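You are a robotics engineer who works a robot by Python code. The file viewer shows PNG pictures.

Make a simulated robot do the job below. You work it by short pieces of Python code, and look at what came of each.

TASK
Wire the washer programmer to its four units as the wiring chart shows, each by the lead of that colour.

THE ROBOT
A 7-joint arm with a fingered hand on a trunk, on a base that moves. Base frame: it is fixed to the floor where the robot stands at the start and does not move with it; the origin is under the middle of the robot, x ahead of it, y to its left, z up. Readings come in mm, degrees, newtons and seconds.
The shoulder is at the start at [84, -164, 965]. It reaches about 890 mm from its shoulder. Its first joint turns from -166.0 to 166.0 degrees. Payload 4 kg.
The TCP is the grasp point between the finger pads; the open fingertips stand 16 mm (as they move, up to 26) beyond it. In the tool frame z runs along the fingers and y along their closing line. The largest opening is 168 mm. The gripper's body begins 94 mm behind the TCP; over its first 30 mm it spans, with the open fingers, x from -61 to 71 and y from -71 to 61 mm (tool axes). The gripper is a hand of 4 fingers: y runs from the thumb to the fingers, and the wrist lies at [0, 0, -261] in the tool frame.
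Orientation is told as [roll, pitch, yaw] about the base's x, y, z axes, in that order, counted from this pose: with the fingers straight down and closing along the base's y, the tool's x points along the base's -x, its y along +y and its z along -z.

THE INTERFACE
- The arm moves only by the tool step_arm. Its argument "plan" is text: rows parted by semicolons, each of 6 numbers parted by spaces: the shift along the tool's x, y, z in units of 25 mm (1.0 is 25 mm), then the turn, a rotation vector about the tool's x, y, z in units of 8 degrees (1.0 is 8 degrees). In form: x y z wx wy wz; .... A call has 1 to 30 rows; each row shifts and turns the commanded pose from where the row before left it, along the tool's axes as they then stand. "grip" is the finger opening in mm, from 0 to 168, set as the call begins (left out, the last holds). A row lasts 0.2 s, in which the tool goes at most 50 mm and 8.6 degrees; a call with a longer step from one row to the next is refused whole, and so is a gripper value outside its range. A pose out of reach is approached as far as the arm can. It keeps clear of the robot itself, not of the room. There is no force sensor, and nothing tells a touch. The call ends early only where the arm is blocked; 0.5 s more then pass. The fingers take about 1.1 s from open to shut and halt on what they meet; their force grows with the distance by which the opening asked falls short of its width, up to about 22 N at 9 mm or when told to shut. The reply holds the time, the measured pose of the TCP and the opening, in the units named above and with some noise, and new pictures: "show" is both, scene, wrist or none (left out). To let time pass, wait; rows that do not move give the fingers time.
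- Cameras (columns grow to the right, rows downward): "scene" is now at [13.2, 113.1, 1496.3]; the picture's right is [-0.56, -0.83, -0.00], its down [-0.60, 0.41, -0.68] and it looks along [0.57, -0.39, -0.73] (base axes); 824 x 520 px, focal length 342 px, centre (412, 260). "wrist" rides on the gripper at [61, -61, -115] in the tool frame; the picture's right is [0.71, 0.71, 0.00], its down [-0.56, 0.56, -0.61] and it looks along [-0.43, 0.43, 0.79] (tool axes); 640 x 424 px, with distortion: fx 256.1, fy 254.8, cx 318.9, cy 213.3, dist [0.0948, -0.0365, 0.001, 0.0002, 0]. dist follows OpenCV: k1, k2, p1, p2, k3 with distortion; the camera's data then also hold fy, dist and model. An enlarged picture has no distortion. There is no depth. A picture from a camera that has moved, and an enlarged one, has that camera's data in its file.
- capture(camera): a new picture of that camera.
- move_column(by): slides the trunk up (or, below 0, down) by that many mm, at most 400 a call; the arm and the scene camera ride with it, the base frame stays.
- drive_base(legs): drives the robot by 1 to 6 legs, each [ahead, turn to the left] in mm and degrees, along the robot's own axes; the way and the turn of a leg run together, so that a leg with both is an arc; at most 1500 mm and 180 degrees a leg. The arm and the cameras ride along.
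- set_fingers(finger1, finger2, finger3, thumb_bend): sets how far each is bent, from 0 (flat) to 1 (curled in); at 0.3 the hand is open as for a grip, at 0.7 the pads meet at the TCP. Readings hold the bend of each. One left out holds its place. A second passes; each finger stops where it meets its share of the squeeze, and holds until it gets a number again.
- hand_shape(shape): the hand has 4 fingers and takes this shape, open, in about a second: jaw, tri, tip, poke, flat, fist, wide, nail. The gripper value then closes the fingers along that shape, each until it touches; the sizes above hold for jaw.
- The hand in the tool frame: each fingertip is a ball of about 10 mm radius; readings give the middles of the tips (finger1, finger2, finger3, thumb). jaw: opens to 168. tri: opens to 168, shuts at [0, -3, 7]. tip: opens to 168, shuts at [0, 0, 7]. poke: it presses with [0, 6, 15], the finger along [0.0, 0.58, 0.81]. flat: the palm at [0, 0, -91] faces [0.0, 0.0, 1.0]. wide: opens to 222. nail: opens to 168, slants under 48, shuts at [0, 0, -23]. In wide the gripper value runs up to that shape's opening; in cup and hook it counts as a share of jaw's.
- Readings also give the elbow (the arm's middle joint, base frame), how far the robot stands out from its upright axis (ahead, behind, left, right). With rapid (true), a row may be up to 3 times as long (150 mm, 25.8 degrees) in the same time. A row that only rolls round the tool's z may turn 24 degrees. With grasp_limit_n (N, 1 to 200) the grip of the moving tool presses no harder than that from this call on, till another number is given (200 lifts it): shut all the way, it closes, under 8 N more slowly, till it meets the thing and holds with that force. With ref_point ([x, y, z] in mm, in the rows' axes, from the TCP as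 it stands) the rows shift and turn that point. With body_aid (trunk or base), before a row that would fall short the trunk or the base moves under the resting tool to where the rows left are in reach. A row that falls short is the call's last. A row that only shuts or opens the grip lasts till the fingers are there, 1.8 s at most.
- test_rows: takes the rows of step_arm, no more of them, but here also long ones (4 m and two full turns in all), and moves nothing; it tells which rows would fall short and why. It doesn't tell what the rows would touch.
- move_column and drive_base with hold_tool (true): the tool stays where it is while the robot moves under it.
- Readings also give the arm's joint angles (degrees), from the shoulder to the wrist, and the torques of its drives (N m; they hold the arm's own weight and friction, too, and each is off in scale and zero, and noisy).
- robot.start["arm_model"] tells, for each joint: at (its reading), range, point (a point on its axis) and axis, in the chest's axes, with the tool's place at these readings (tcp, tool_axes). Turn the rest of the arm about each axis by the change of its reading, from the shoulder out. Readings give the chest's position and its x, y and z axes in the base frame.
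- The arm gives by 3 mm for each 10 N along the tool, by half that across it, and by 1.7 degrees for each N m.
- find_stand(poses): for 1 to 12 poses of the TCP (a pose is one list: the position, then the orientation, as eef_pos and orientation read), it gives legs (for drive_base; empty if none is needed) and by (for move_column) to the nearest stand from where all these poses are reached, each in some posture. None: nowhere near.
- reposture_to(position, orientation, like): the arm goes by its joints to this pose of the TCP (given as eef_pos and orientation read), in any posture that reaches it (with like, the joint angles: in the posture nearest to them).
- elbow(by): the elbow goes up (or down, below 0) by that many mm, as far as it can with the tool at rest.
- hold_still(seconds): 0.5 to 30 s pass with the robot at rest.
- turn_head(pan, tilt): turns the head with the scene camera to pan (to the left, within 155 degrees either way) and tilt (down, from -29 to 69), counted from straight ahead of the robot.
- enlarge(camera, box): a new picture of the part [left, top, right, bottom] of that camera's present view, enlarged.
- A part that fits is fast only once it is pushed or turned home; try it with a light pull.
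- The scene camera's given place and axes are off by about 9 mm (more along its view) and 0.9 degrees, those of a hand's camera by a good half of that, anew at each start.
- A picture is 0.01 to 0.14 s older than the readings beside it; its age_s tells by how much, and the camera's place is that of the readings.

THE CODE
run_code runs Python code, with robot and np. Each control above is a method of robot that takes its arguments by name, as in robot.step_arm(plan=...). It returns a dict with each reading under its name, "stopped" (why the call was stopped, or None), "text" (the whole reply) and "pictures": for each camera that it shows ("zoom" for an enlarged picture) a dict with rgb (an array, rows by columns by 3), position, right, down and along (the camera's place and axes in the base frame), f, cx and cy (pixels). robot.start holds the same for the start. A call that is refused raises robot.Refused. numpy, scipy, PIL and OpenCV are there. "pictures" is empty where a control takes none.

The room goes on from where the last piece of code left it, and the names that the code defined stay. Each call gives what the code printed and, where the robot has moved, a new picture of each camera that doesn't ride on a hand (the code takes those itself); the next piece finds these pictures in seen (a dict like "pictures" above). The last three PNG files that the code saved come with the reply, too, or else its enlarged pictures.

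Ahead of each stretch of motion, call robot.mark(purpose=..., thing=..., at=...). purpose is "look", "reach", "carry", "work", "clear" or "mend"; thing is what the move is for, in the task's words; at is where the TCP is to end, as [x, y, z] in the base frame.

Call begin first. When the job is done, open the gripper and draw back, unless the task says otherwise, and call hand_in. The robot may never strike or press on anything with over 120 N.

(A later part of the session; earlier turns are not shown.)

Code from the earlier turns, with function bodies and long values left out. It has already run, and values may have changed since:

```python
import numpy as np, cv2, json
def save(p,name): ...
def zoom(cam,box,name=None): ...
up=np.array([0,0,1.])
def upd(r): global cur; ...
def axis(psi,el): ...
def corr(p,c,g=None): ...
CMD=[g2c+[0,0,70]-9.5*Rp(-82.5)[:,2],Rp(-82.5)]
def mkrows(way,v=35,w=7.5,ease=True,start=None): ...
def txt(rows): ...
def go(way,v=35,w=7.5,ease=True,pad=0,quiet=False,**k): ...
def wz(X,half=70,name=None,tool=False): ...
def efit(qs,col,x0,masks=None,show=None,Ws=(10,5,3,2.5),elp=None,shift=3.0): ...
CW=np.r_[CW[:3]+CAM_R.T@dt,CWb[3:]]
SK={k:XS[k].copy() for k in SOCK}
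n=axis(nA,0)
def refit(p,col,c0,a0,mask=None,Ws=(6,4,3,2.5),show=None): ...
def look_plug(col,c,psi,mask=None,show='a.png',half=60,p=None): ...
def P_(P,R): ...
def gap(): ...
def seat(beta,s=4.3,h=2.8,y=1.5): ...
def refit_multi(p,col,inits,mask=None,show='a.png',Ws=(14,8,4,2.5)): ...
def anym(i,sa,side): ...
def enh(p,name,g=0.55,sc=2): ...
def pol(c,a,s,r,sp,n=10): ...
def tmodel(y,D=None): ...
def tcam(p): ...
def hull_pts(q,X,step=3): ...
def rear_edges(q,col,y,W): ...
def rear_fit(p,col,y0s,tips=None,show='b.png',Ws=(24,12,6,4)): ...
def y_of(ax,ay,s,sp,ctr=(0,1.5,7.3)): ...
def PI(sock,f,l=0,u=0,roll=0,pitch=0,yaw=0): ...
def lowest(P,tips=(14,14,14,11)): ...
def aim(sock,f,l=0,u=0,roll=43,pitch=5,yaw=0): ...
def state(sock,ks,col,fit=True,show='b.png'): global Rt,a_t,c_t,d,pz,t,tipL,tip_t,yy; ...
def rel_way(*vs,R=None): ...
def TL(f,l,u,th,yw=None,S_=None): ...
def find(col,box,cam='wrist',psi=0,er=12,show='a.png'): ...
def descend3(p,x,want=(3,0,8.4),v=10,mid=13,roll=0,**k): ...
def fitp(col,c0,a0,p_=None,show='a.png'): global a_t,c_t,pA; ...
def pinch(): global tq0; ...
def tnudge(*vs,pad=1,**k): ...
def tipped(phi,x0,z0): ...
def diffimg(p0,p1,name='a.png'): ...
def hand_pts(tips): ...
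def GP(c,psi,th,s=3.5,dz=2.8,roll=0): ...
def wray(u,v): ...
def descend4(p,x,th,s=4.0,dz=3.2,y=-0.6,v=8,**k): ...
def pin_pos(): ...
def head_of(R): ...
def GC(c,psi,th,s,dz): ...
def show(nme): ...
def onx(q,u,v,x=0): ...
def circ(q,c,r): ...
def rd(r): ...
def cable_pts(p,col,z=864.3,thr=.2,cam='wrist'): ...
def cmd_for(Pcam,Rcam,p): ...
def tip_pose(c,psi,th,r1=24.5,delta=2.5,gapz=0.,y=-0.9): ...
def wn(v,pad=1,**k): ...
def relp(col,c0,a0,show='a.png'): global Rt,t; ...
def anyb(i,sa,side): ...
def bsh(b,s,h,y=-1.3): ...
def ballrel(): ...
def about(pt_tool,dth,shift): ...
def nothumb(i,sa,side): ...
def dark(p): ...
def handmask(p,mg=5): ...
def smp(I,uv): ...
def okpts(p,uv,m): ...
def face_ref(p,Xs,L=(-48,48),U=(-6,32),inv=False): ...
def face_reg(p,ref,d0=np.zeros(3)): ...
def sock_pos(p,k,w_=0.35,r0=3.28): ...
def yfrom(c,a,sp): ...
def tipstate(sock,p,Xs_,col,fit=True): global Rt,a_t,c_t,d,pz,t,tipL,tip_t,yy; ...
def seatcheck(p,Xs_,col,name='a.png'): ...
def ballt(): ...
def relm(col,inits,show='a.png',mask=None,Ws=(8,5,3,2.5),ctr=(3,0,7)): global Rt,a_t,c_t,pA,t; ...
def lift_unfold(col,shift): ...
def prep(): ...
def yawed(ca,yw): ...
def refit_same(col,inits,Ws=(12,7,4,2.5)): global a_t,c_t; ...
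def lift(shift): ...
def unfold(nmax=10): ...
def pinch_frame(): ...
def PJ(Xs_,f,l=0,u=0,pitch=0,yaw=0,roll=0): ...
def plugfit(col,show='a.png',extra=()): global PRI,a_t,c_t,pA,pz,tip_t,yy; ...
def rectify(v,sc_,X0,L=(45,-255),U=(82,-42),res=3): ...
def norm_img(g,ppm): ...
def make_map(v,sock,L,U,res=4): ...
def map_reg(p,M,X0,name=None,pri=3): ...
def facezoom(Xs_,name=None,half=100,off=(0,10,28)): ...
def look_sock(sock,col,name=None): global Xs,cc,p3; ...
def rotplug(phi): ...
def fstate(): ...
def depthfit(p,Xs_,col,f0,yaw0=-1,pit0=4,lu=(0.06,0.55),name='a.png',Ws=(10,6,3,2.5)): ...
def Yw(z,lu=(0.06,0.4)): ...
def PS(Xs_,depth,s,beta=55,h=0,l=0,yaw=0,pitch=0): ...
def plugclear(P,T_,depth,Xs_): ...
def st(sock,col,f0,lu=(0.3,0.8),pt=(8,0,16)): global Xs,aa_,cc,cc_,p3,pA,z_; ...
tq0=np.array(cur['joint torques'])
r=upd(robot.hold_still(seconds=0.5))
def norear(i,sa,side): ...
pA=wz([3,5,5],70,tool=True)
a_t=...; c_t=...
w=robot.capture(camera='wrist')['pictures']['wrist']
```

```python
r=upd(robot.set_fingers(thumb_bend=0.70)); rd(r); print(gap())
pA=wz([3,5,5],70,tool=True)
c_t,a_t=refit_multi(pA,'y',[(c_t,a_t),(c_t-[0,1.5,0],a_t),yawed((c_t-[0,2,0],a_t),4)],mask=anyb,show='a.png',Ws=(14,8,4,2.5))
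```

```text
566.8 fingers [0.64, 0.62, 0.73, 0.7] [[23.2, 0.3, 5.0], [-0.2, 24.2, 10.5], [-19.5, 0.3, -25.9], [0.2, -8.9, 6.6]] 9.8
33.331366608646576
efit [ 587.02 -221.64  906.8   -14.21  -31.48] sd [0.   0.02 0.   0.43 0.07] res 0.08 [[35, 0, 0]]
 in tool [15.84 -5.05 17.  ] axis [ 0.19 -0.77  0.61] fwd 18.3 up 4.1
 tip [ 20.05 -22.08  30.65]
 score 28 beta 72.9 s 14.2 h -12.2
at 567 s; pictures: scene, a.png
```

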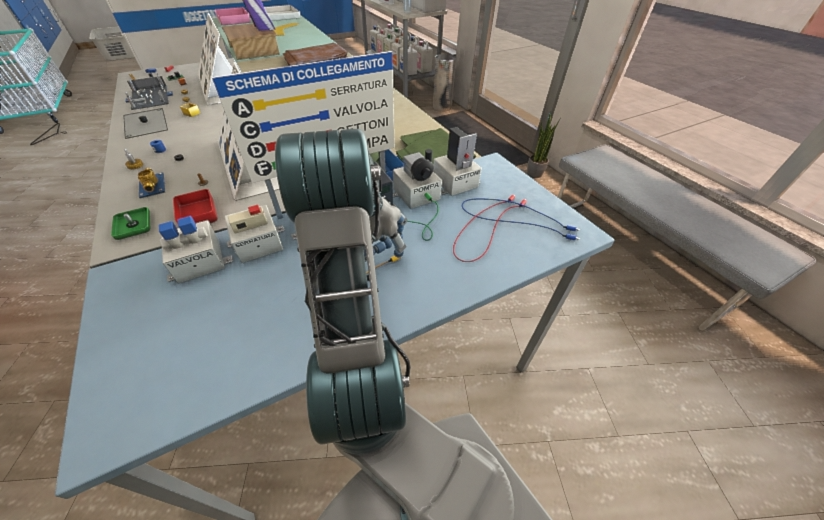

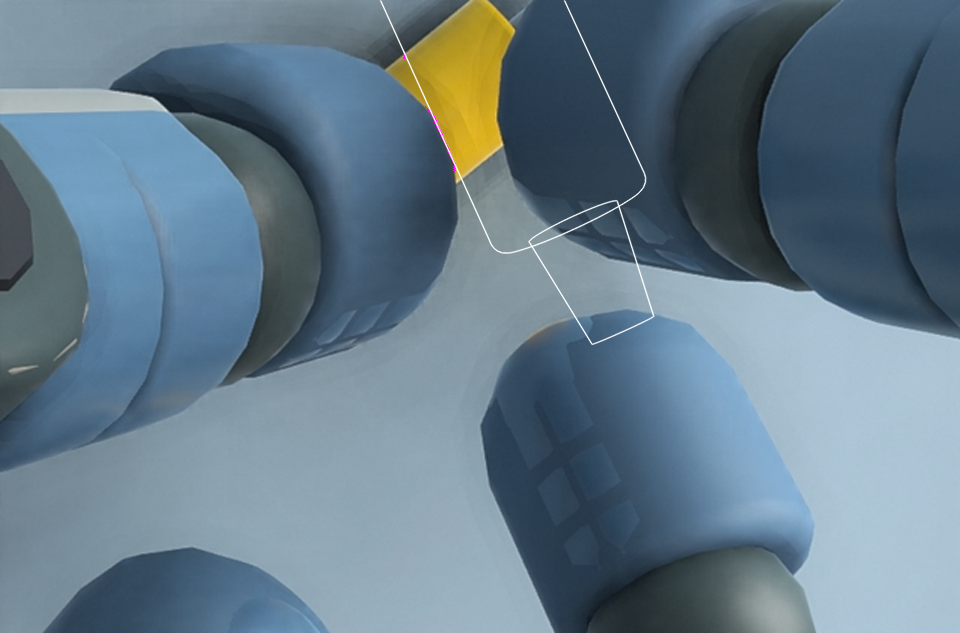

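```python
robot.mark(purpose='mend',thing='second yellow plug',at=[578.,-215.,880.])
r=upd(robot.set_fingers(finger1=0.60,finger2=0.668,thumb_bend=0.668)); rd(r)
w=robot.capture(camera='wrist')['pictures']['wrist']; save(w,'b.png')
zs=zoom('scene',[360,225,430,285],'c.png')
try:
    cy2,hy2=find('y',[270,110,410,202],cam='wrist',psi=-88,er=12,show='a.png')
except Exception as e: print(e)
```

```text
568.2 fingers [0.6, 0.65, 0.73, 0.66] [[30.1, 0.7, 7.4], [-0.4, 20.0, 8.0], [-19.5, 0.3, -25.9], [0.7, -17.7, 7.0]] 20.0
efit [ 574.05 -216.35  871.01  -87.53   -0.  ] sd [0.08 0.16 0.2  0.07 0.02] res 0.06 [[166, 3, 0]]
on table [ 572.73 -216.51  867.7 ] heading -87.5 rel F [-171.7    45.41  -33.2 ]
at 568 s; pictures: scene, b.png, c.png, a.png
```

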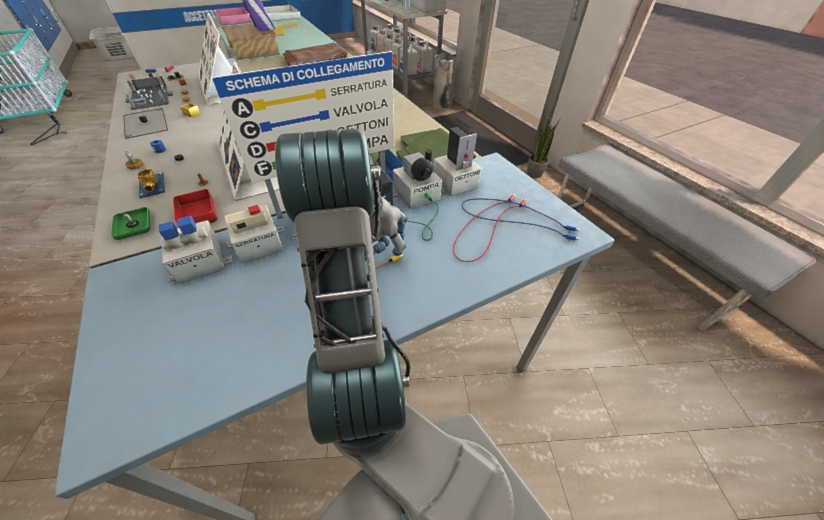

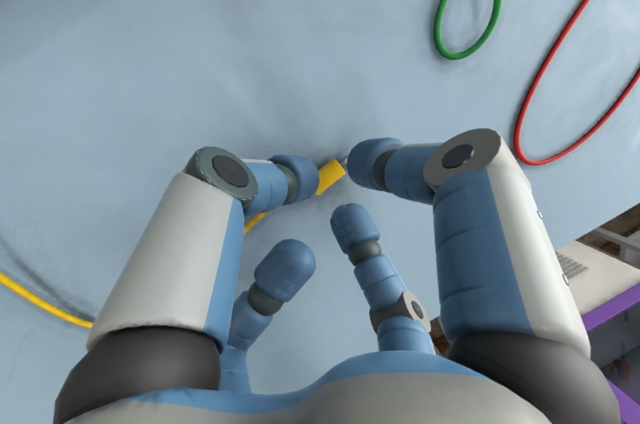

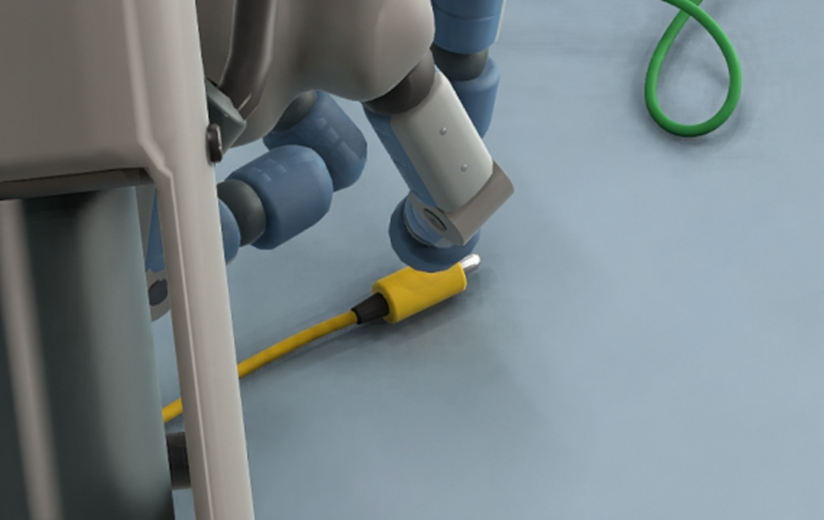

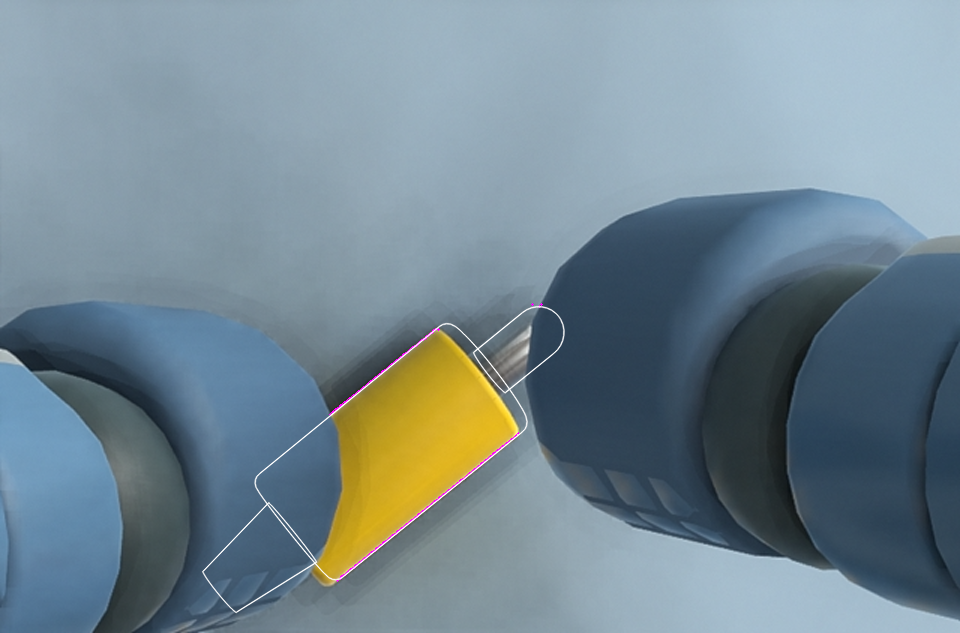

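```python
p=wz([574,-216,870],60); q=corr(p,CW)
x=efit([q],'y',np.r_[574.05,-215.4,871,-87.5,0],[lambda i,sa,side: np.ones(len(sa),bool)&(i==0)],Ws=(8,4,2.5),elp=(0,.03),show=['b.png'])
r=upd(robot.set_fingers(finger1=0.638)); rd(r)
W_=cmd_for(*tip_pose(np.r_[x[:2],x[2]],x[3],19.3,r1=24.0,delta=5.5,gapz=0.5,y=-0.8),p)
r=go([W_],v=7,w=2.5,pad=1,grasp_limit_n=200); rd(r)
relm('y',[bsh(19,15,h,y) for h in (5,7,9) for y in (-0.3,-1.5)],Ws=(14,8,4,2.5),ctr=(7,0,10)); ballt()
```

```text
efit [ 574.05 -215.05  871.18  -87.54    0.  ] sd [0.07 0.02 0.16 0.05 0.02] res 0.08 [[246, 0, 0]]
569.1 fingers [0.63, 0.66, 0.73, 0.66] [[24.7, 0.1, 6.8], [-0.2, 18.0, 6.4], [-19.5, 0.3, -25.9], [0.7, -17.7, 7.0]] 15.5
t 570.6 err [ 1.14 -0.79  0.48] [ 0.1   0.17 -0.25] q [-20.5, 43.4, 30.4, 102.9, 21.3, 36.5, 141.0] 
 bend [0.63, 0.66, 0.73, 0.66] tips [-0.2, 18.0, 6.4] [0.7, -17.7, 7.0] chest z 1091.0
570.6 fingers [0.63, 0.66, 0.73, 0.66] [[24.7, 0.1, 6.8], [-0.2, 18.0, 6.4], [-19.5, 0.3, -25.9], [0.7, -17.7, 7.0]] 15.5
efit [ 572.94 -215.05  870.44  -88.2    -0.33] sd [0.05 0.02 0.12 0.17 0.41] res 0.13 [[222, 0, 103]]
 in tool [10.81 -0.32 19.81] axis [0.94 0.01 0.33] fwd 16.7 up -1.4
 tip [31.79 -0.06 27.14]
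 score 295 beta 19.3 s 14.4 h 8.5
 world c [ 572.94 -215.05  870.44] elev -0.3 hd -88.2 f1 [24.7, 0.1, 6.8]
lean 18.9 ball: along 8.9 up 16.8 | pinch: along -14.4 up 8.6 | plug y -0.3
at 571 s; pictures: scene, b.png, a.png
```

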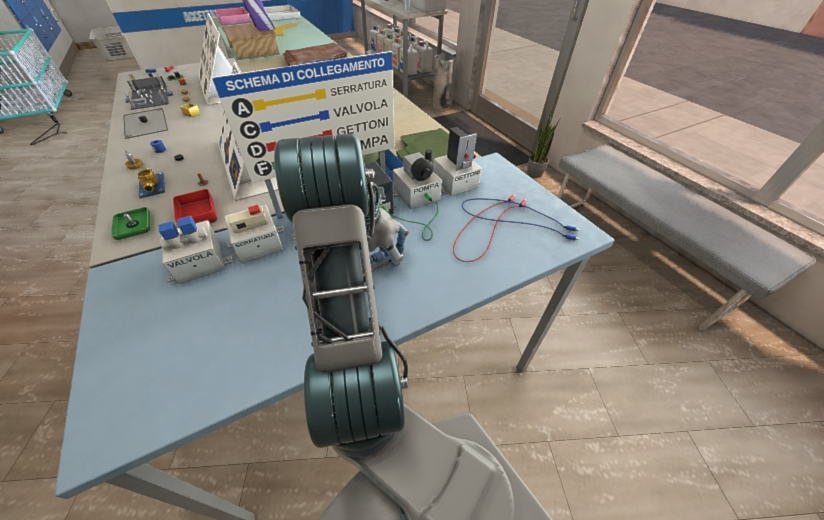

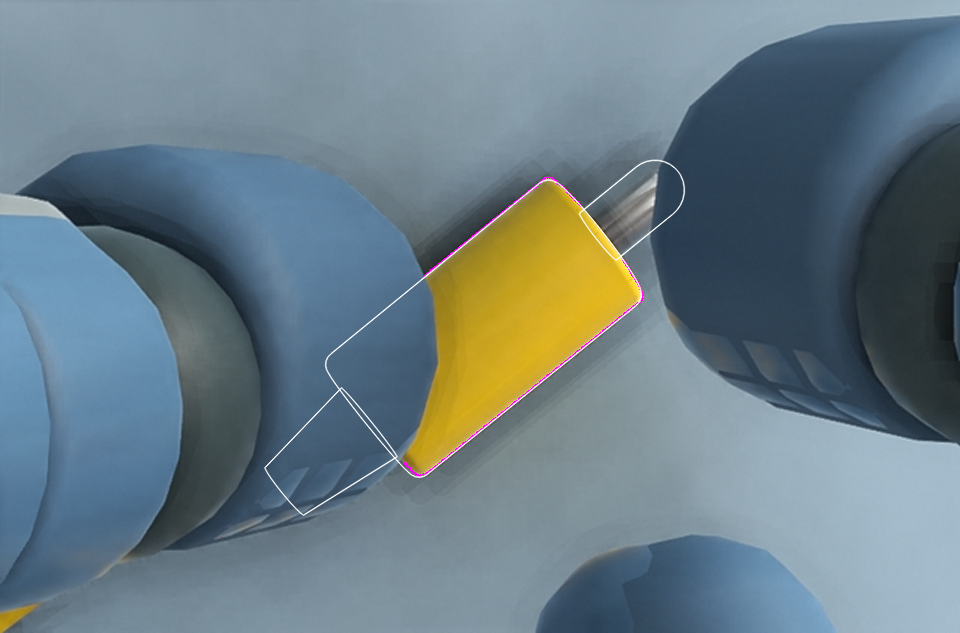

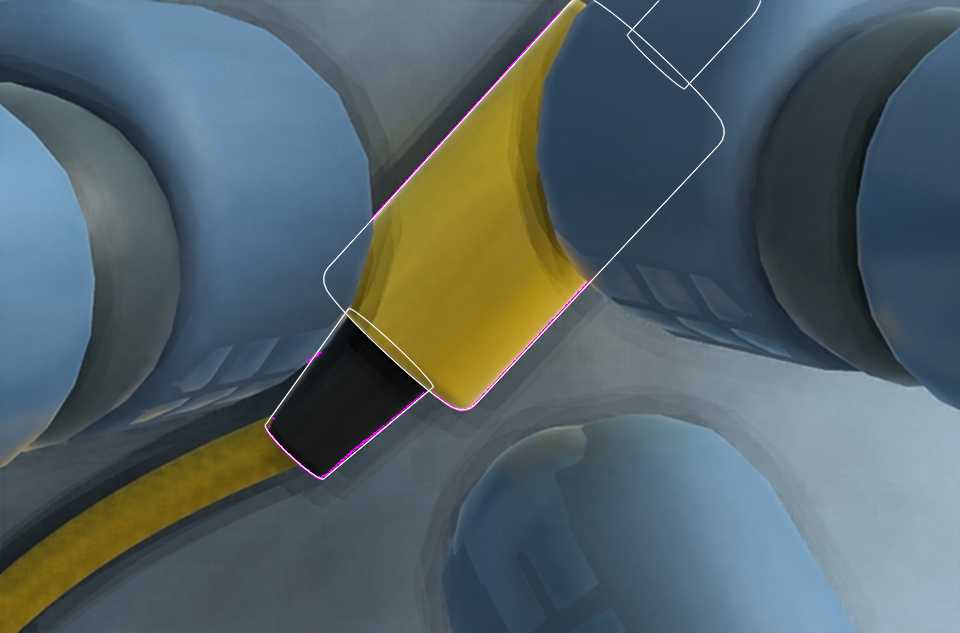

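```python
hd=-88.0; a_=axis(hd,0); l_=np.cross(up,a_); tq0=np.array(cur['joint torques'])
def press_push(dal,dy,dz,push,dz2=0.3):
    W1=(CMD[0]+dal*a_+dy*CMD[1][:,1]-dz*up,CMD[1]); keep=list(CMD); CMD[:]=W1; W2=about([24.5,0,7],-0.7,push*a_-dz2*up); CMD[:]=keep
    rows1,ps1=mkrows([W1],v=3.6,ease=False); rows2,ps2=mkrows([W2],v=2,ease=False,start=W1)
    r=upd(robot.step_arm(plan=txt(rows1+[np.zeros(6)]+rows2+[np.zeros(6)]),grasp_limit_n=8)); CMD[:]=W2; rd(r); print(r['stopped'],'dq',np.array(r['joint torques'])-tq0,'err',np.array(r['eef_pos'])-CMD[0])
press_push(-0.4,0.4,7.0,8.0)
relm('y',[bsh(b,s,h,-0.5) for b,s,h in ((20,10.6,2.7),(24,10,1.8),(28,9,0.5),(33,8.4,-1.2),(38,7.5,-3))],Ws=(10,6,4,2.5),ctr=(7,0,10),mask=norear); ballt()
```

```text
572.3 fingers [0.64, 0.66, 0.73, 0.66] [[21.8, 0.7, 5.8], [-0.2, 18.0, 6.4], [-19.5, 0.3, -25.9], [0.7, -17.7, 7.0]] 13.5
None dq [ 0.64  0.57  1.67  1.14 -0.31  0.17 -0.03] err [2.07 1.2  3.27]
efit [ 573.06 -216.77  874.62  -86.06   -9.4 ] sd [0.05 0.03 0.1  0.33 0.74] res 0.07 [[225, 0, 104]]
 in tool [ 9.32 -0.52 10.54] axis [ 0.88 -0.02  0.47] fwd 9.1 up 4.1
 tip [28.95 -1.04 20.97]
 score 304 beta 28.0 s 9.9 h -1.2
 world c [ 573.06 -216.77  874.62] elev -9.4 hd -86.1 f1 [21.8, 0.7, 5.8]
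lean 18.6 ball: along 10.3 up 8.5 | pinch: along -10.0 up 0.4 | plug y -0.5
at 572 s; pictures: scene, a.png
```

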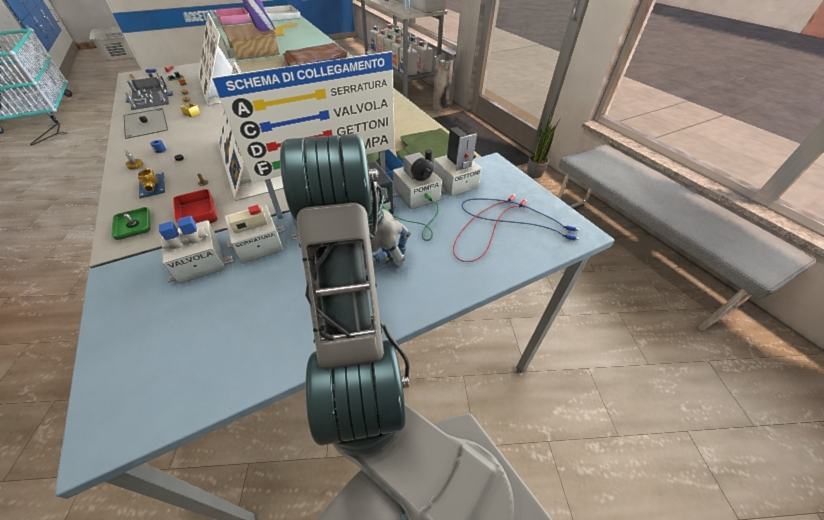

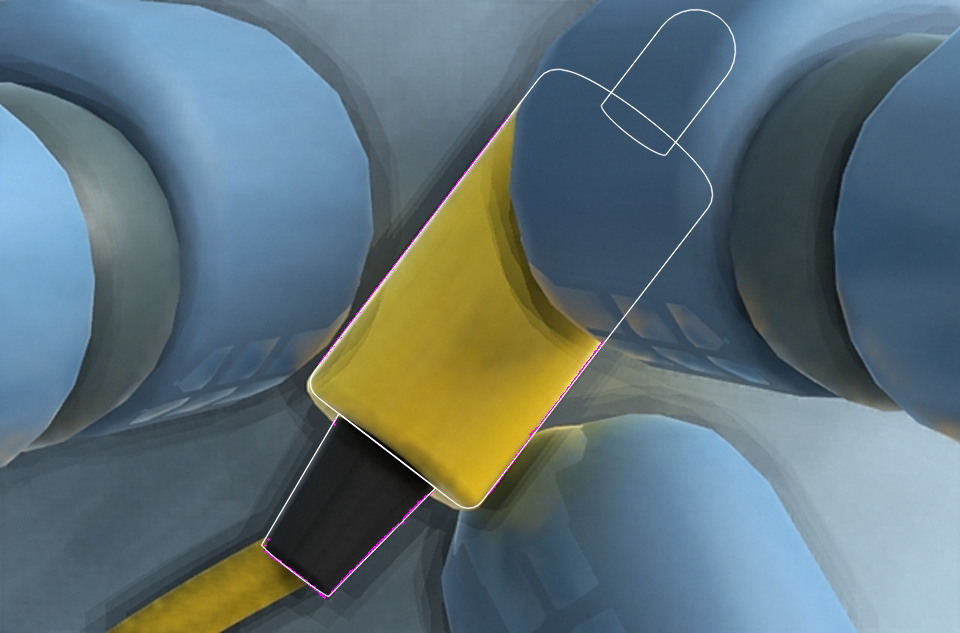

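```python
r=go([about([24.5,0,7],0,1.7*a_-0.1*up)],v=1.8,pad=1,quiet=True); rd(r); print('dq',np.array(r['joint torques'])-tq0,'err',np.array(r['eef_pos'])-CMD[0])
relm('y',[bsh(b,s,h,-0.5) for b,s,h in ((32,8.8,-1.5),(35,8.2,-2.4),(38,7.6,-3))],Ws=(8,5,3,2.5),ctr=(7,0,10),mask=norear); ballt()
```

```text
573.3 fingers [0.64, 0.66, 0.73, 0.66] [[21.8, 0.7, 5.8], [-0.2, 18.0, 6.4], [-19.5, 0.3, -25.9], [0.7, -17.7, 7.0]] 13.5
dq [ 0.95 -0.07  1.41  0.71 -0.19  0.31 -0.07] err [2.31 0.3  3.87]
efit [ 574.75 -219.33  874.87  -86.56  -16.24] sd [0.05 0.03 0.11 0.48 1.08] res 0.07 [[230, 0, 102]]
 in tool [ 9.14 -0.79  9.77] axis [ 0.82 -0.01  0.57] fwd 8.4 up 4.5
 tip [27.36 -1.11 22.49]
 score 318 beta 34.9 s 9.1 h -3.0
 world c [ 574.75 -219.33  874.87] elev -16.2 hd -86.6 f1 [21.8, 0.7, 5.8]
lean 18.7 ball: along 10.7 up 7.8 | pinch: along -9.5 up -0.3 | plug y -0.8
at 573 s; pictures: scene, a.png
```

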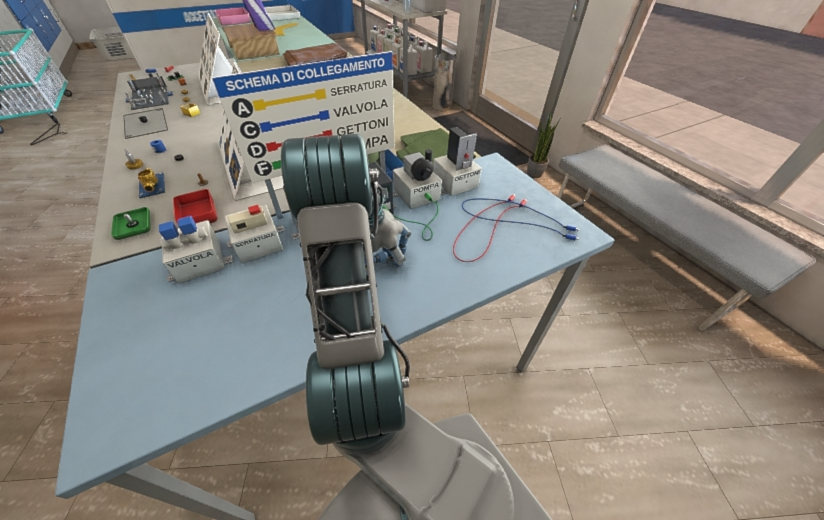

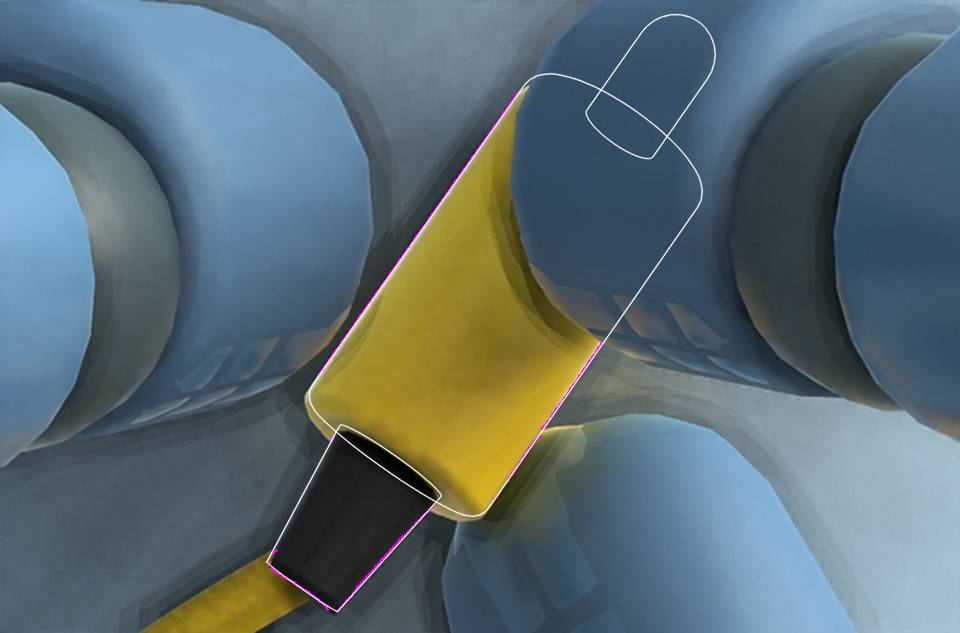

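```python
pinch(); rd(cur)
relm('y',[(c_t,a_t),(c_t+[0,1.2,0],a_t),bsh(38,8.3,-3,0)],Ws=(10,6,3,2.5),ctr=(5,0,8),mask=norear); print(gap())
```

```text
bend [0.64, 0.67, 0.73, 0.7] [ 0.2 16.4  6.4] [ -0.2 -13.4   7.9] dist 29.8 dq [-0.2   0.86  0.23  0.63  0.11 -0.05  0.06] None
574.8 [0.2, 16.4, 6.4] [-0.2, -13.4, 7.9] 29.8
574.8 fingers [0.64, 0.67, 0.73, 0.7] [[22.7, 0.1, 6.7], [0.2, 16.4, 6.4], [-19.5, 0.3, -25.9], [-0.2, -13.4, 7.9]] 11.2
efit [ 574.14 -218.7   873.24  -81.52   -2.56] sd [0.07 0.05 0.13 0.45 1.03] res 0.31 [[160, 0, 140]]
 in tool [ 8.52  0.15 11.05] axis [ 0.93 -0.1   0.36] fwd 8.9 up 3.2
 tip [29.14 -2.12 19.05]
 score 234 beta 21.2 s 9.4 h 0.7
 world c [ 574.14 -218.7   873.24] elev -2.6 hd -81.5 f1 [22.7, 0.1, 6.7]
29.84040884438415
at 575 s; pictures: scene, a.png
```

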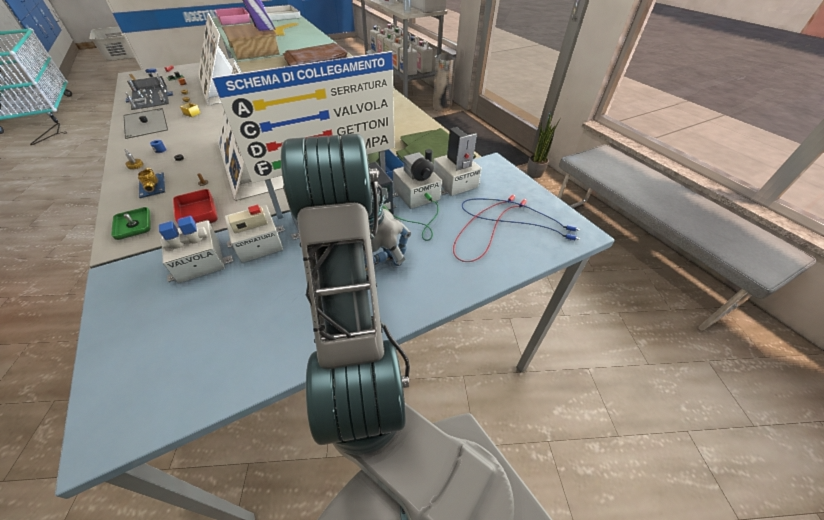

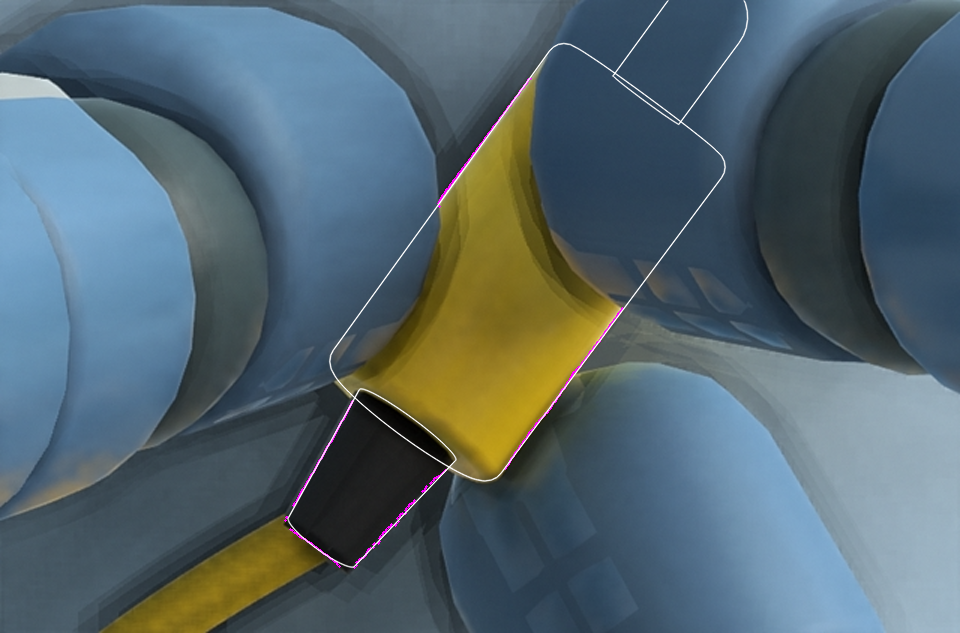

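```python
robot.mark(purpose='carry',thing='second yellow plug to SERRATURA',at=[float(v) for v in SK['S']-25*n])
lift([6,10,39]); print(gap())
relm('y',[yawed(bsh(b,s,h,y),yw) for b,s,h in ((35,8.7,-2.5),(40,8.4,-2.5)) for y,yw in ((0.3,0),(1.5,-3),(0.3,5))],Ws=(10,6,3,2.5),ctr=(5,0,8),mask=anyb)
```

```text
576.4 fingers [0.64, 0.67, 0.73, 0.7] [[22.7, 0.1, 6.7], [0.2, 16.4, 6.4], [-19.5, 0.3, -25.9], [-0.2, -13.4, 7.9]] 11.6
29.84040884438415
efit [ 579.36 -209.43  909.95  -90.34  -18.96] sd [0.05 0.03 0.1  0.51 1.03] res 0.09 [[185, 0, 125]]
 in tool [ 7.71  1.   12.38] axis [0.79 0.05 0.61] fwd 9.3 up 1.6
 tip [25.36  2.07 25.85]
 score 292 beta 37.4 s 9.4 h -0.4
 world c [ 579.36 -209.43  909.95] elev -19.0 hd -90.3 f1 [22.7, 0.1, 6.7]
at 576 s; pictures: scene, a.png
```

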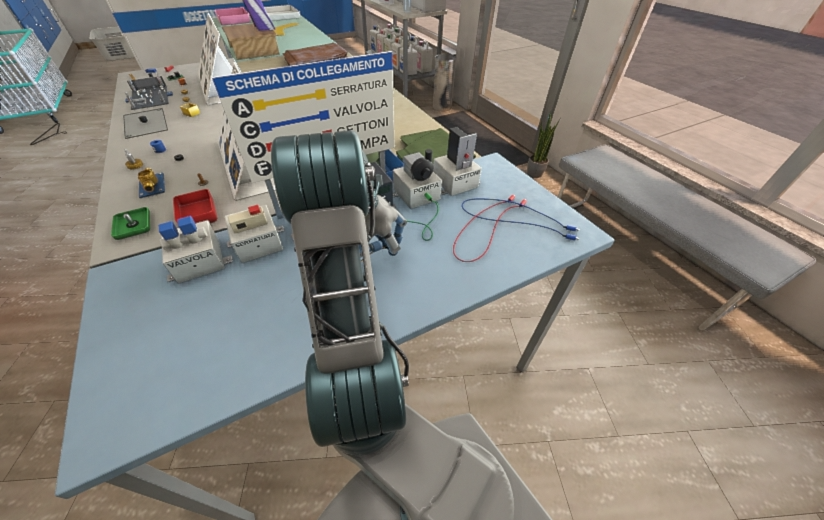

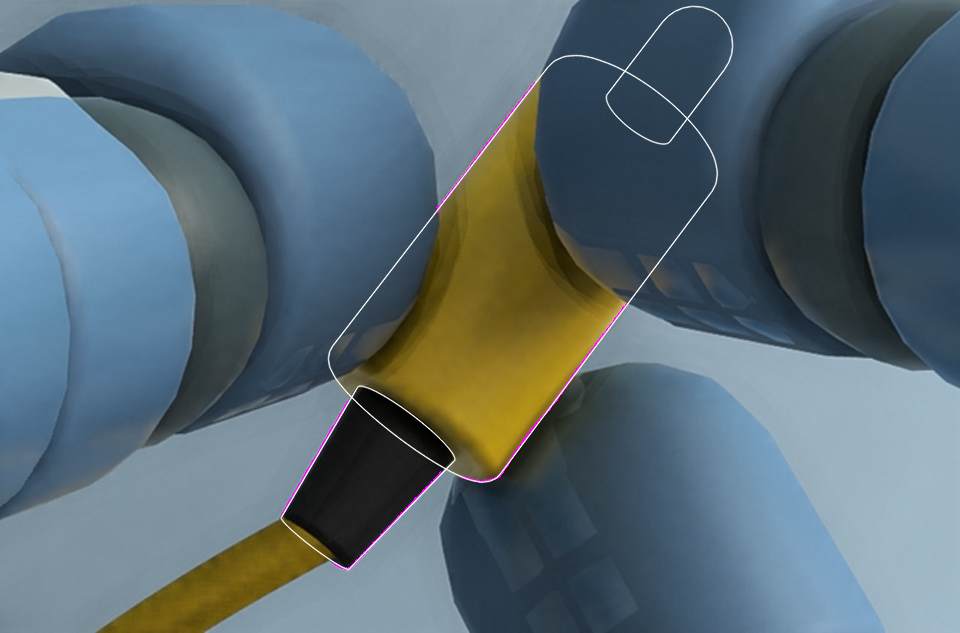

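```python
for i in range(4):
    r=upd(robot.set_fingers(finger3=0.45)); rd(r)
    if gap()<27.3: print('SLIPPING'); break
relm('y',[(c_t,a_t),bsh(33,9.4,0,1),bsh(42,9.4,0,1)],Ws=(10,6,3,2.5),ctr=(0,0,8),mask=anyb)
w=robot.capture(camera='wrist')['pictures']['wrist']; save(w,'b.png')
```

```text
577.2 fingers [0.64, 0.67, 0.69, 0.7] [[22.7, 0.1, 6.7], [0.2, 16.4, 6.4], [-26.2, 0.0, -19.7], [-0.2, -13.4, 7.9]] 11.6
578.2 fingers [0.64, 0.67, 0.65, 0.7] [[22.7, 0.1, 6.7], [0.2, 16.4, 6.4], [-29.4, 0.4, -14.9], [-0.2, -13.4, 7.9]] 11.6
579.2 fingers [0.64, 0.67, 0.62, 0.7] [[22.7, 0.1, 6.7], [0.2, 16.4, 6.4], [-32.5, -0.5, -10.8], [-0.2, -13.4, 7.9]] 11.8
580.4 fingers [0.64, 0.67, 0.6, 0.7] [[23.7, -0.3, 5.8], [0.2, 16.4, 6.4], [-34.7, -0.5, -8.4], [-0.2, -13.4, 7.9]] 12.2
efit [ 578.74 -209.06  907.86  -88.71   -4.97] sd [0.05 0.03 0.1  0.3  0.65] res 0.14 [[192, 0, 158]]
 in tool [ 6.6   1.53 13.94] axis [0.92 0.02 0.4 ] fwd 9.6 up -0.2
 tip [27.01  2.   22.74]
 score 292 beta 23.3 s 8.8 h 3.8
 world c [ 578.74 -209.06  907.86] elev -5.0 hd -88.7 f1 [23.7, -0.3, 5.8]
at 584 s; pictures: scene, a.png, b.png
```

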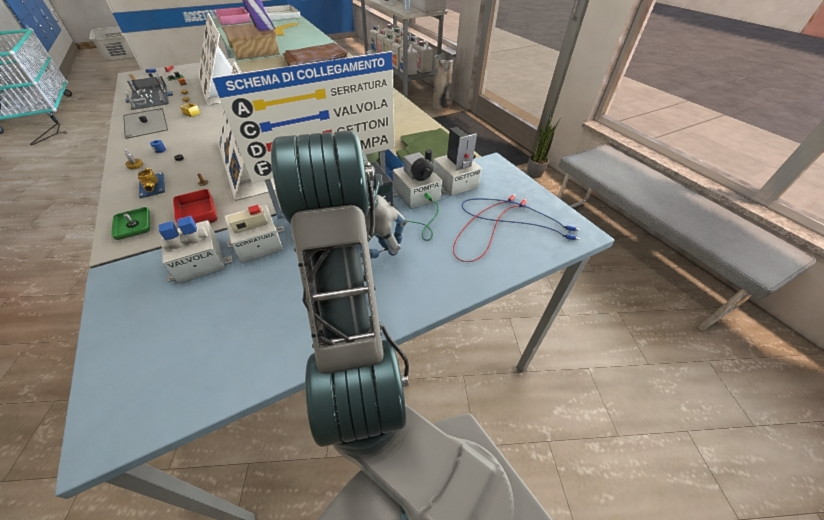

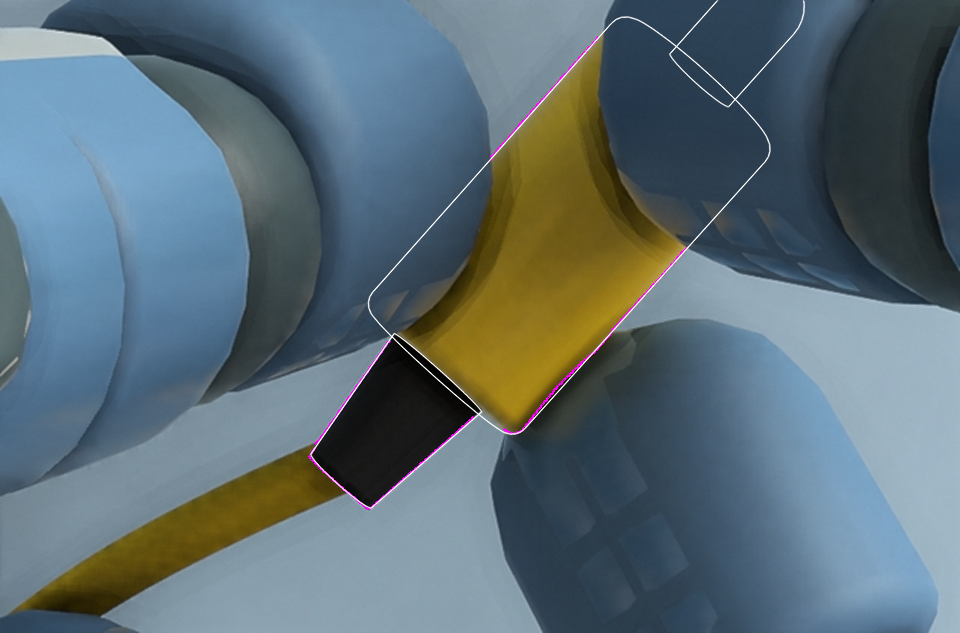

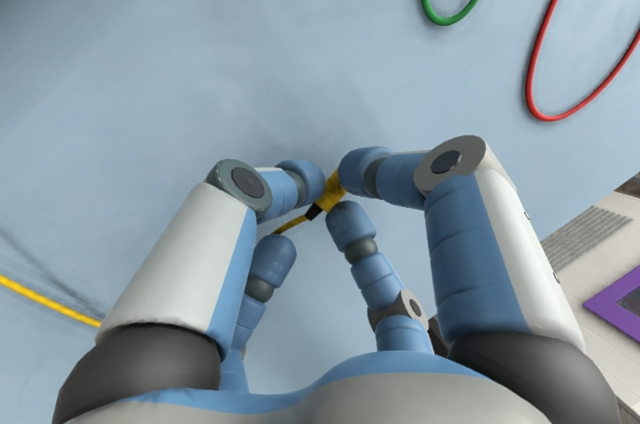

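```python
pA=wz([0,0,8],55,'a.png',tool=True)
```

```text
at 584 s; pictures: a.png
```

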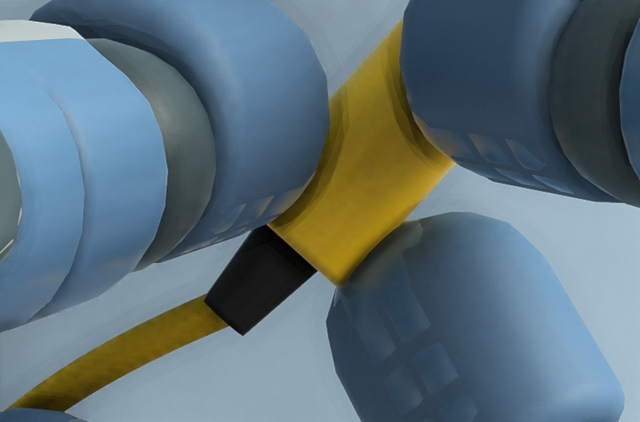

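```python
c_old,a_old=c_t.copy(),a_t.copy()
c_t,a_t=refit_multi(pA,'y',[(c_t,a_t),bsh(20,9,4.5,1.5),bsh(28,9,2,1.5),bsh(33,9,1,1.5)],mask=anyb,show='a.png',Ws=(10,6,3,2.5))
for b,h in ((20,4.5),(26,3),(32,1.5)):
    c_,a__=refit(pA,'y',*bsh(b,9,h,1.4),mask=anyb,Ws=(6,4,2.5)); bb=np.arctan2(a__[2],a__[0]); dd=c_-[0,0,7]
    print('  -> beta %.1f s %.1f h %.1f'%(np.degrees(bb),dd[0]*np.cos(bb)+dd[2]*np.sin(bb),-dd[0]*np.sin(bb)+dd[2]*np.cos(bb)))
print(robot.capture(camera='wrist')['text'][:600])
```

```text
efit [ 578.92 -208.99  907.34  -89.4    -5.33] sd [0.04 0.03 0.1  0.28 0.61] res 0.07 [[156, 0, 154]]
 in tool [ 6.38  1.44 14.41] axis [0.92 0.03 0.4 ] fwd 9.8 up -0.7
 tip [26.73  2.18 23.34]
 score 280 beta 23.7 s 8.8 h 4.2
efit [ 578.92 -208.99  907.35  -89.41   -5.36] sd [0.04 0.03 0.1  0.28 0.61] res 0.07 [[157, 0, 154]]
 in tool [ 6.38  1.44 14.41] axis [0.91 0.03 0.4 ] fwd 9.8 up -0.7
 tip [26.73  2.19 23.35]
  -> beta 23.7 s 8.8 h 4.2
efit [ 578.92 -208.99  907.34  -89.43   -5.4 ] sd [0.04 0.03 0.1  0.28 0.61] res 0.07 [[157, 0, 154]]
 in tool [ 6.38  1.44 14.42] axis [0.91 0.03 0.4 ] fwd 9.8 up -0.7
 tip [26.72  2.19 23.37]
  -> beta 23.8 s 8.8 h 4.2
efit [ 579.   -208.96  907.51  -92.37  -11.92] sd [0.06 0.08 0.12 0.86 1.84] res 0.25 [[148, 0, 152]]
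 in tool [ 6.41  1.36 14.25] axis [0.86 0.08 0.5 ] fwd 9.7 up -0.6
 tip [25.53  3.22 25.44]
  -> beta 30.3 s 9.2 h 3.0
taken
at 584 s; pictures: a.png
```

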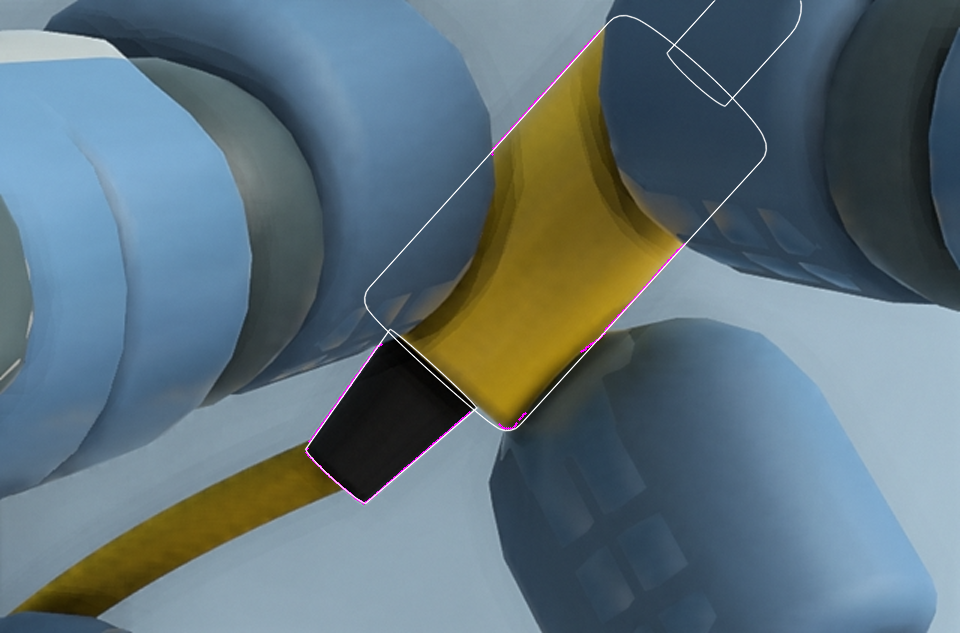

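```python
robot.mark(purpose='mend',thing='second yellow plug',at=[float(v) for v in CMD[0]-34*up])
r=go([(CMD[0]-34*up,CMD[1])],v=10,pad=0,quiet=True); rd(r)
r=upd(robot.set_fingers(finger2=0.65,thumb_bend=0.65)); rd(r)
r=go([(CMD[0]+22*up-3*a_,CMD[1])],v=11,pad=0,quiet=True,grasp_limit_n=200); rd(r)
prep()
p,x=look_plug('y',np.array([578,-209,870.]),-89)
```

```text
585.6 fingers [0.63, 0.67, 0.59, 0.7] [[23.7, -0.3, 5.8], [0.2, 16.4, 6.4], [-36.5, 0.1, -7.0], [-0.2, -13.4, 7.9]] 12.5
587.1 fingers [0.63, 0.65, 0.56, 0.65] [[23.7, -0.3, 5.8], [-0.1, 19.7, 7.1], [-41.5, 0.1, -2.0], [0.0, -20.1, 6.5]] 16.5
588.7 fingers [0.63, 0.65, 0.48, 0.65] [[23.7, -0.3, 5.8], [-0.1, 19.7, 7.1], [-55.8, -0.1, 4.7], [0.0, -20.1, 6.5]] 16.5
589.9 poke [0.73, 0.73, 0.72, 0.7] [[20.5, 0.9, -26.2], [0.2, 21.0, -25.6], [-21.1, 0.1, -25.3], [-0.3, 1.0, 7.4]] 0.0
591.2 fingers [0.65, 0.65, 0.73, 0.66] [[29.3, 0.1, -14.1], [0.3, 28.0, -13.2], [-20.9, -0.2, -25.5], [-0.8, -18.0, 6.9]] 24.1
efit [ 580.93 -202.84  869.64  -84.83   -0.  ] sd [0.05 0.03 0.12 0.03 0.03] res 0.06 [[192, 30, 59]]
 in tool [-4.08 -0.83 37.21] axis [ 0.95 -0.05  0.32] fwd 18.5 up -24.2
at 591 s; pictures: scene, a.png
```

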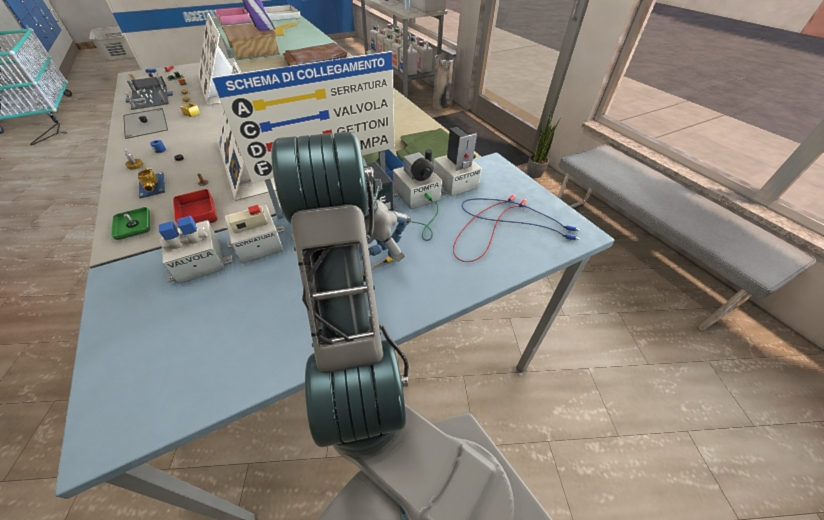

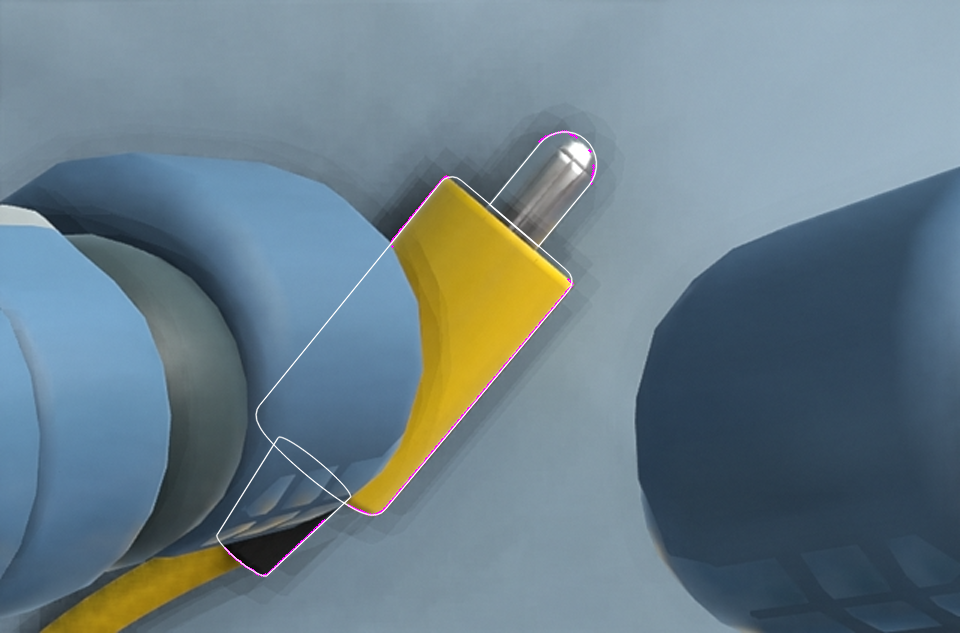

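```python
r=upd(robot.set_fingers(finger1=0.638,finger2=0.668)); rd(r)
W_=cmd_for(*tip_pose(x[:3],x[3],19.3,r1=24.0,delta=5.5,gapz=1.0,y=-0.8),p)
r=go([W_],v=4.5,w=2.5,pad=1); rd(r)
relm('y',[bsh(19,15,h,y) for h in (6,8,10) for y in (-0.3,-1.5)],Ws=(14,8,4,2.5),ctr=(7,0,10)); ballt()
```

```text
592.5 fingers [0.72, 0.72, 0.73, 0.66] [[13.8, -0.1, -6.9], [0.1, 14.1, -7.2], [-20.9, -0.2, -25.5], [-0.8, -18.0, 6.9]] 11.3
t 594.4 err [1.78 0.22 0.88] [-0.01  0.07 -0.17] q [-21.5, 42.6, 30.0, 103.9, 21.4, 35.5, 140.1] 
 bend [0.63, 0.66, 0.73, 0.66] tips [0.3, 17.5, 7.4] [-0.8, -18.0, 6.9] chest z 1091.0
594.4 fingers [0.63, 0.66, 0.73, 0.66] [[24.7, 0.7, 7.2], [0.3, 17.5, 7.4], [-20.9, -0.2, -25.5], [-0.8, -18.0, 6.9]] 14.9
efit [ 579.84 -203.84  869.75  -85.07   -0.48] sd [0.05 0.02 0.12 0.18 0.4 ] res 0.1 [[195, 0, 94]]
 in tool [11.5  -1.53 20.92] axis [0.94 0.01 0.34] fwd 18.0 up -1.7
 tip [32.41 -1.41 28.46]
 score 285 beta 19.8 s 15.5 h 9.2
 world c [ 579.84 -203.84  869.75] elev -0.5 hd -85.1 f1 [24.7, 0.7, 7.2]
lean 19.3 ball: along 7.9 up 17.3 | pinch: along -15.5 up 9.3 | plug y -1.5
at 594 s; pictures: scene, a.png
```

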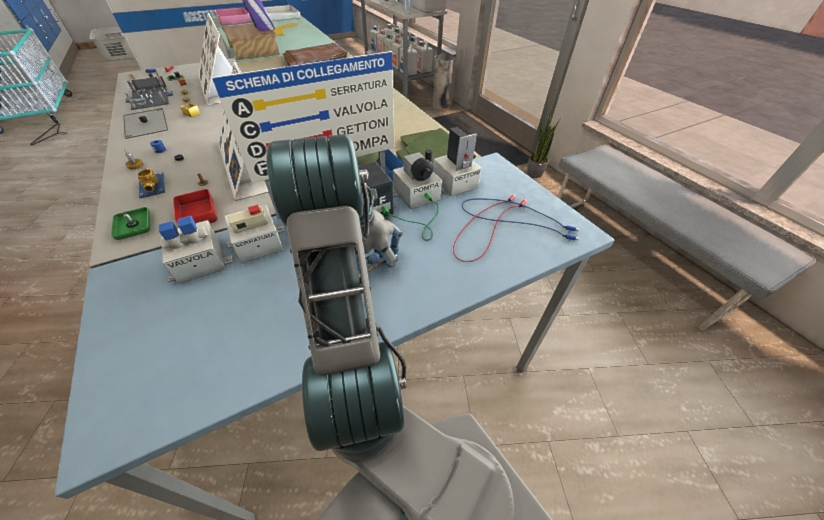

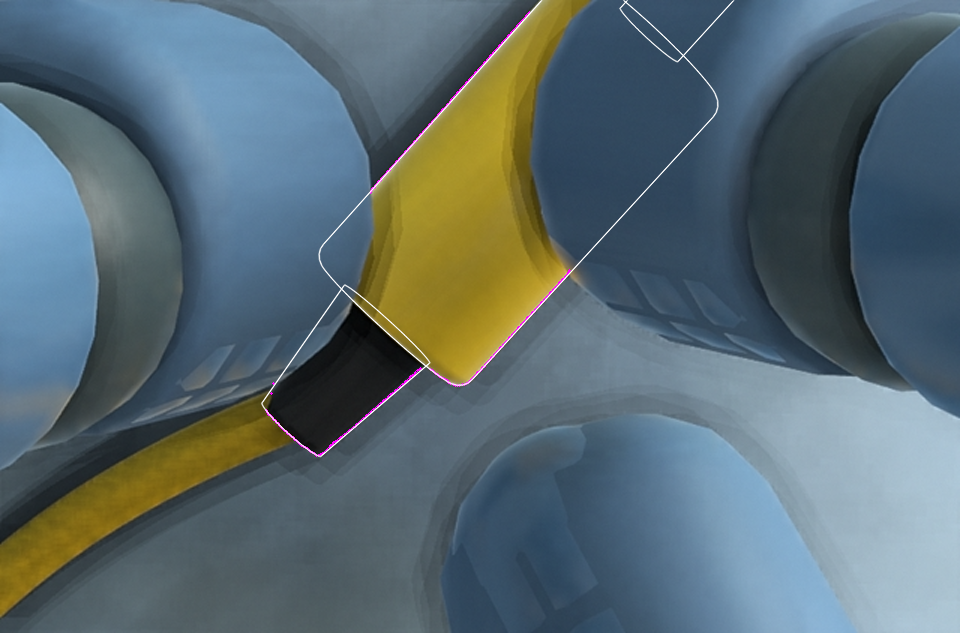

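```python
hd=-85.0; a_=axis(hd,0); l_=np.cross(up,a_); tq0=np.array(cur['joint torques'])
press_push(0.8,-0.8,7.7,9.2,dz2=0.4)
relm('y',[bsh(b,s,h,-0.5) for b,s,h in ((24,10,1.8),(28,9,0.5),(33,8.4,-1.2),(38,7.5,-3))],Ws=(10,6,4,2.5),ctr=(7,0,10),mask=norear); ballt()
```

```text
596.9 fingers [0.63, 0.66, 0.73, 0.66] [[24.7, 0.7, 7.2], [0.3, 17.5, 7.4], [-20.9, -0.2, -25.5], [-0.8, -18.0, 6.9]] 15.3
None dq [ 0.78  0.21  1.3   1.06  0.08  0.13 -0.01] err [2.92 1.09 3.57]
efit [ 581.1  -202.52  870.44  -83.63    1.65] sd [0.04 0.05 0.08 0.3  0.65] res 0.11 [[264, 0, 90]]
 in tool [ 5.    0.15 11.31] axis [ 0.95 -0.02  0.3 ] fwd 6.6 up 0.5
 tip [26.23 -0.26 17.91]
 score 292 beta 17.3 s 6.1 h 2.6
 world c [ 581.1  -202.52  870.44] elev 1.7 hd -83.6 f1 [24.7, 0.7, 7.2]
lean 18.9 ball: along 17.3 up 10.3 | pinch: along -6.1 up 2.5 | plug y 0.2
at 597 s; pictures: scene, a.png
```

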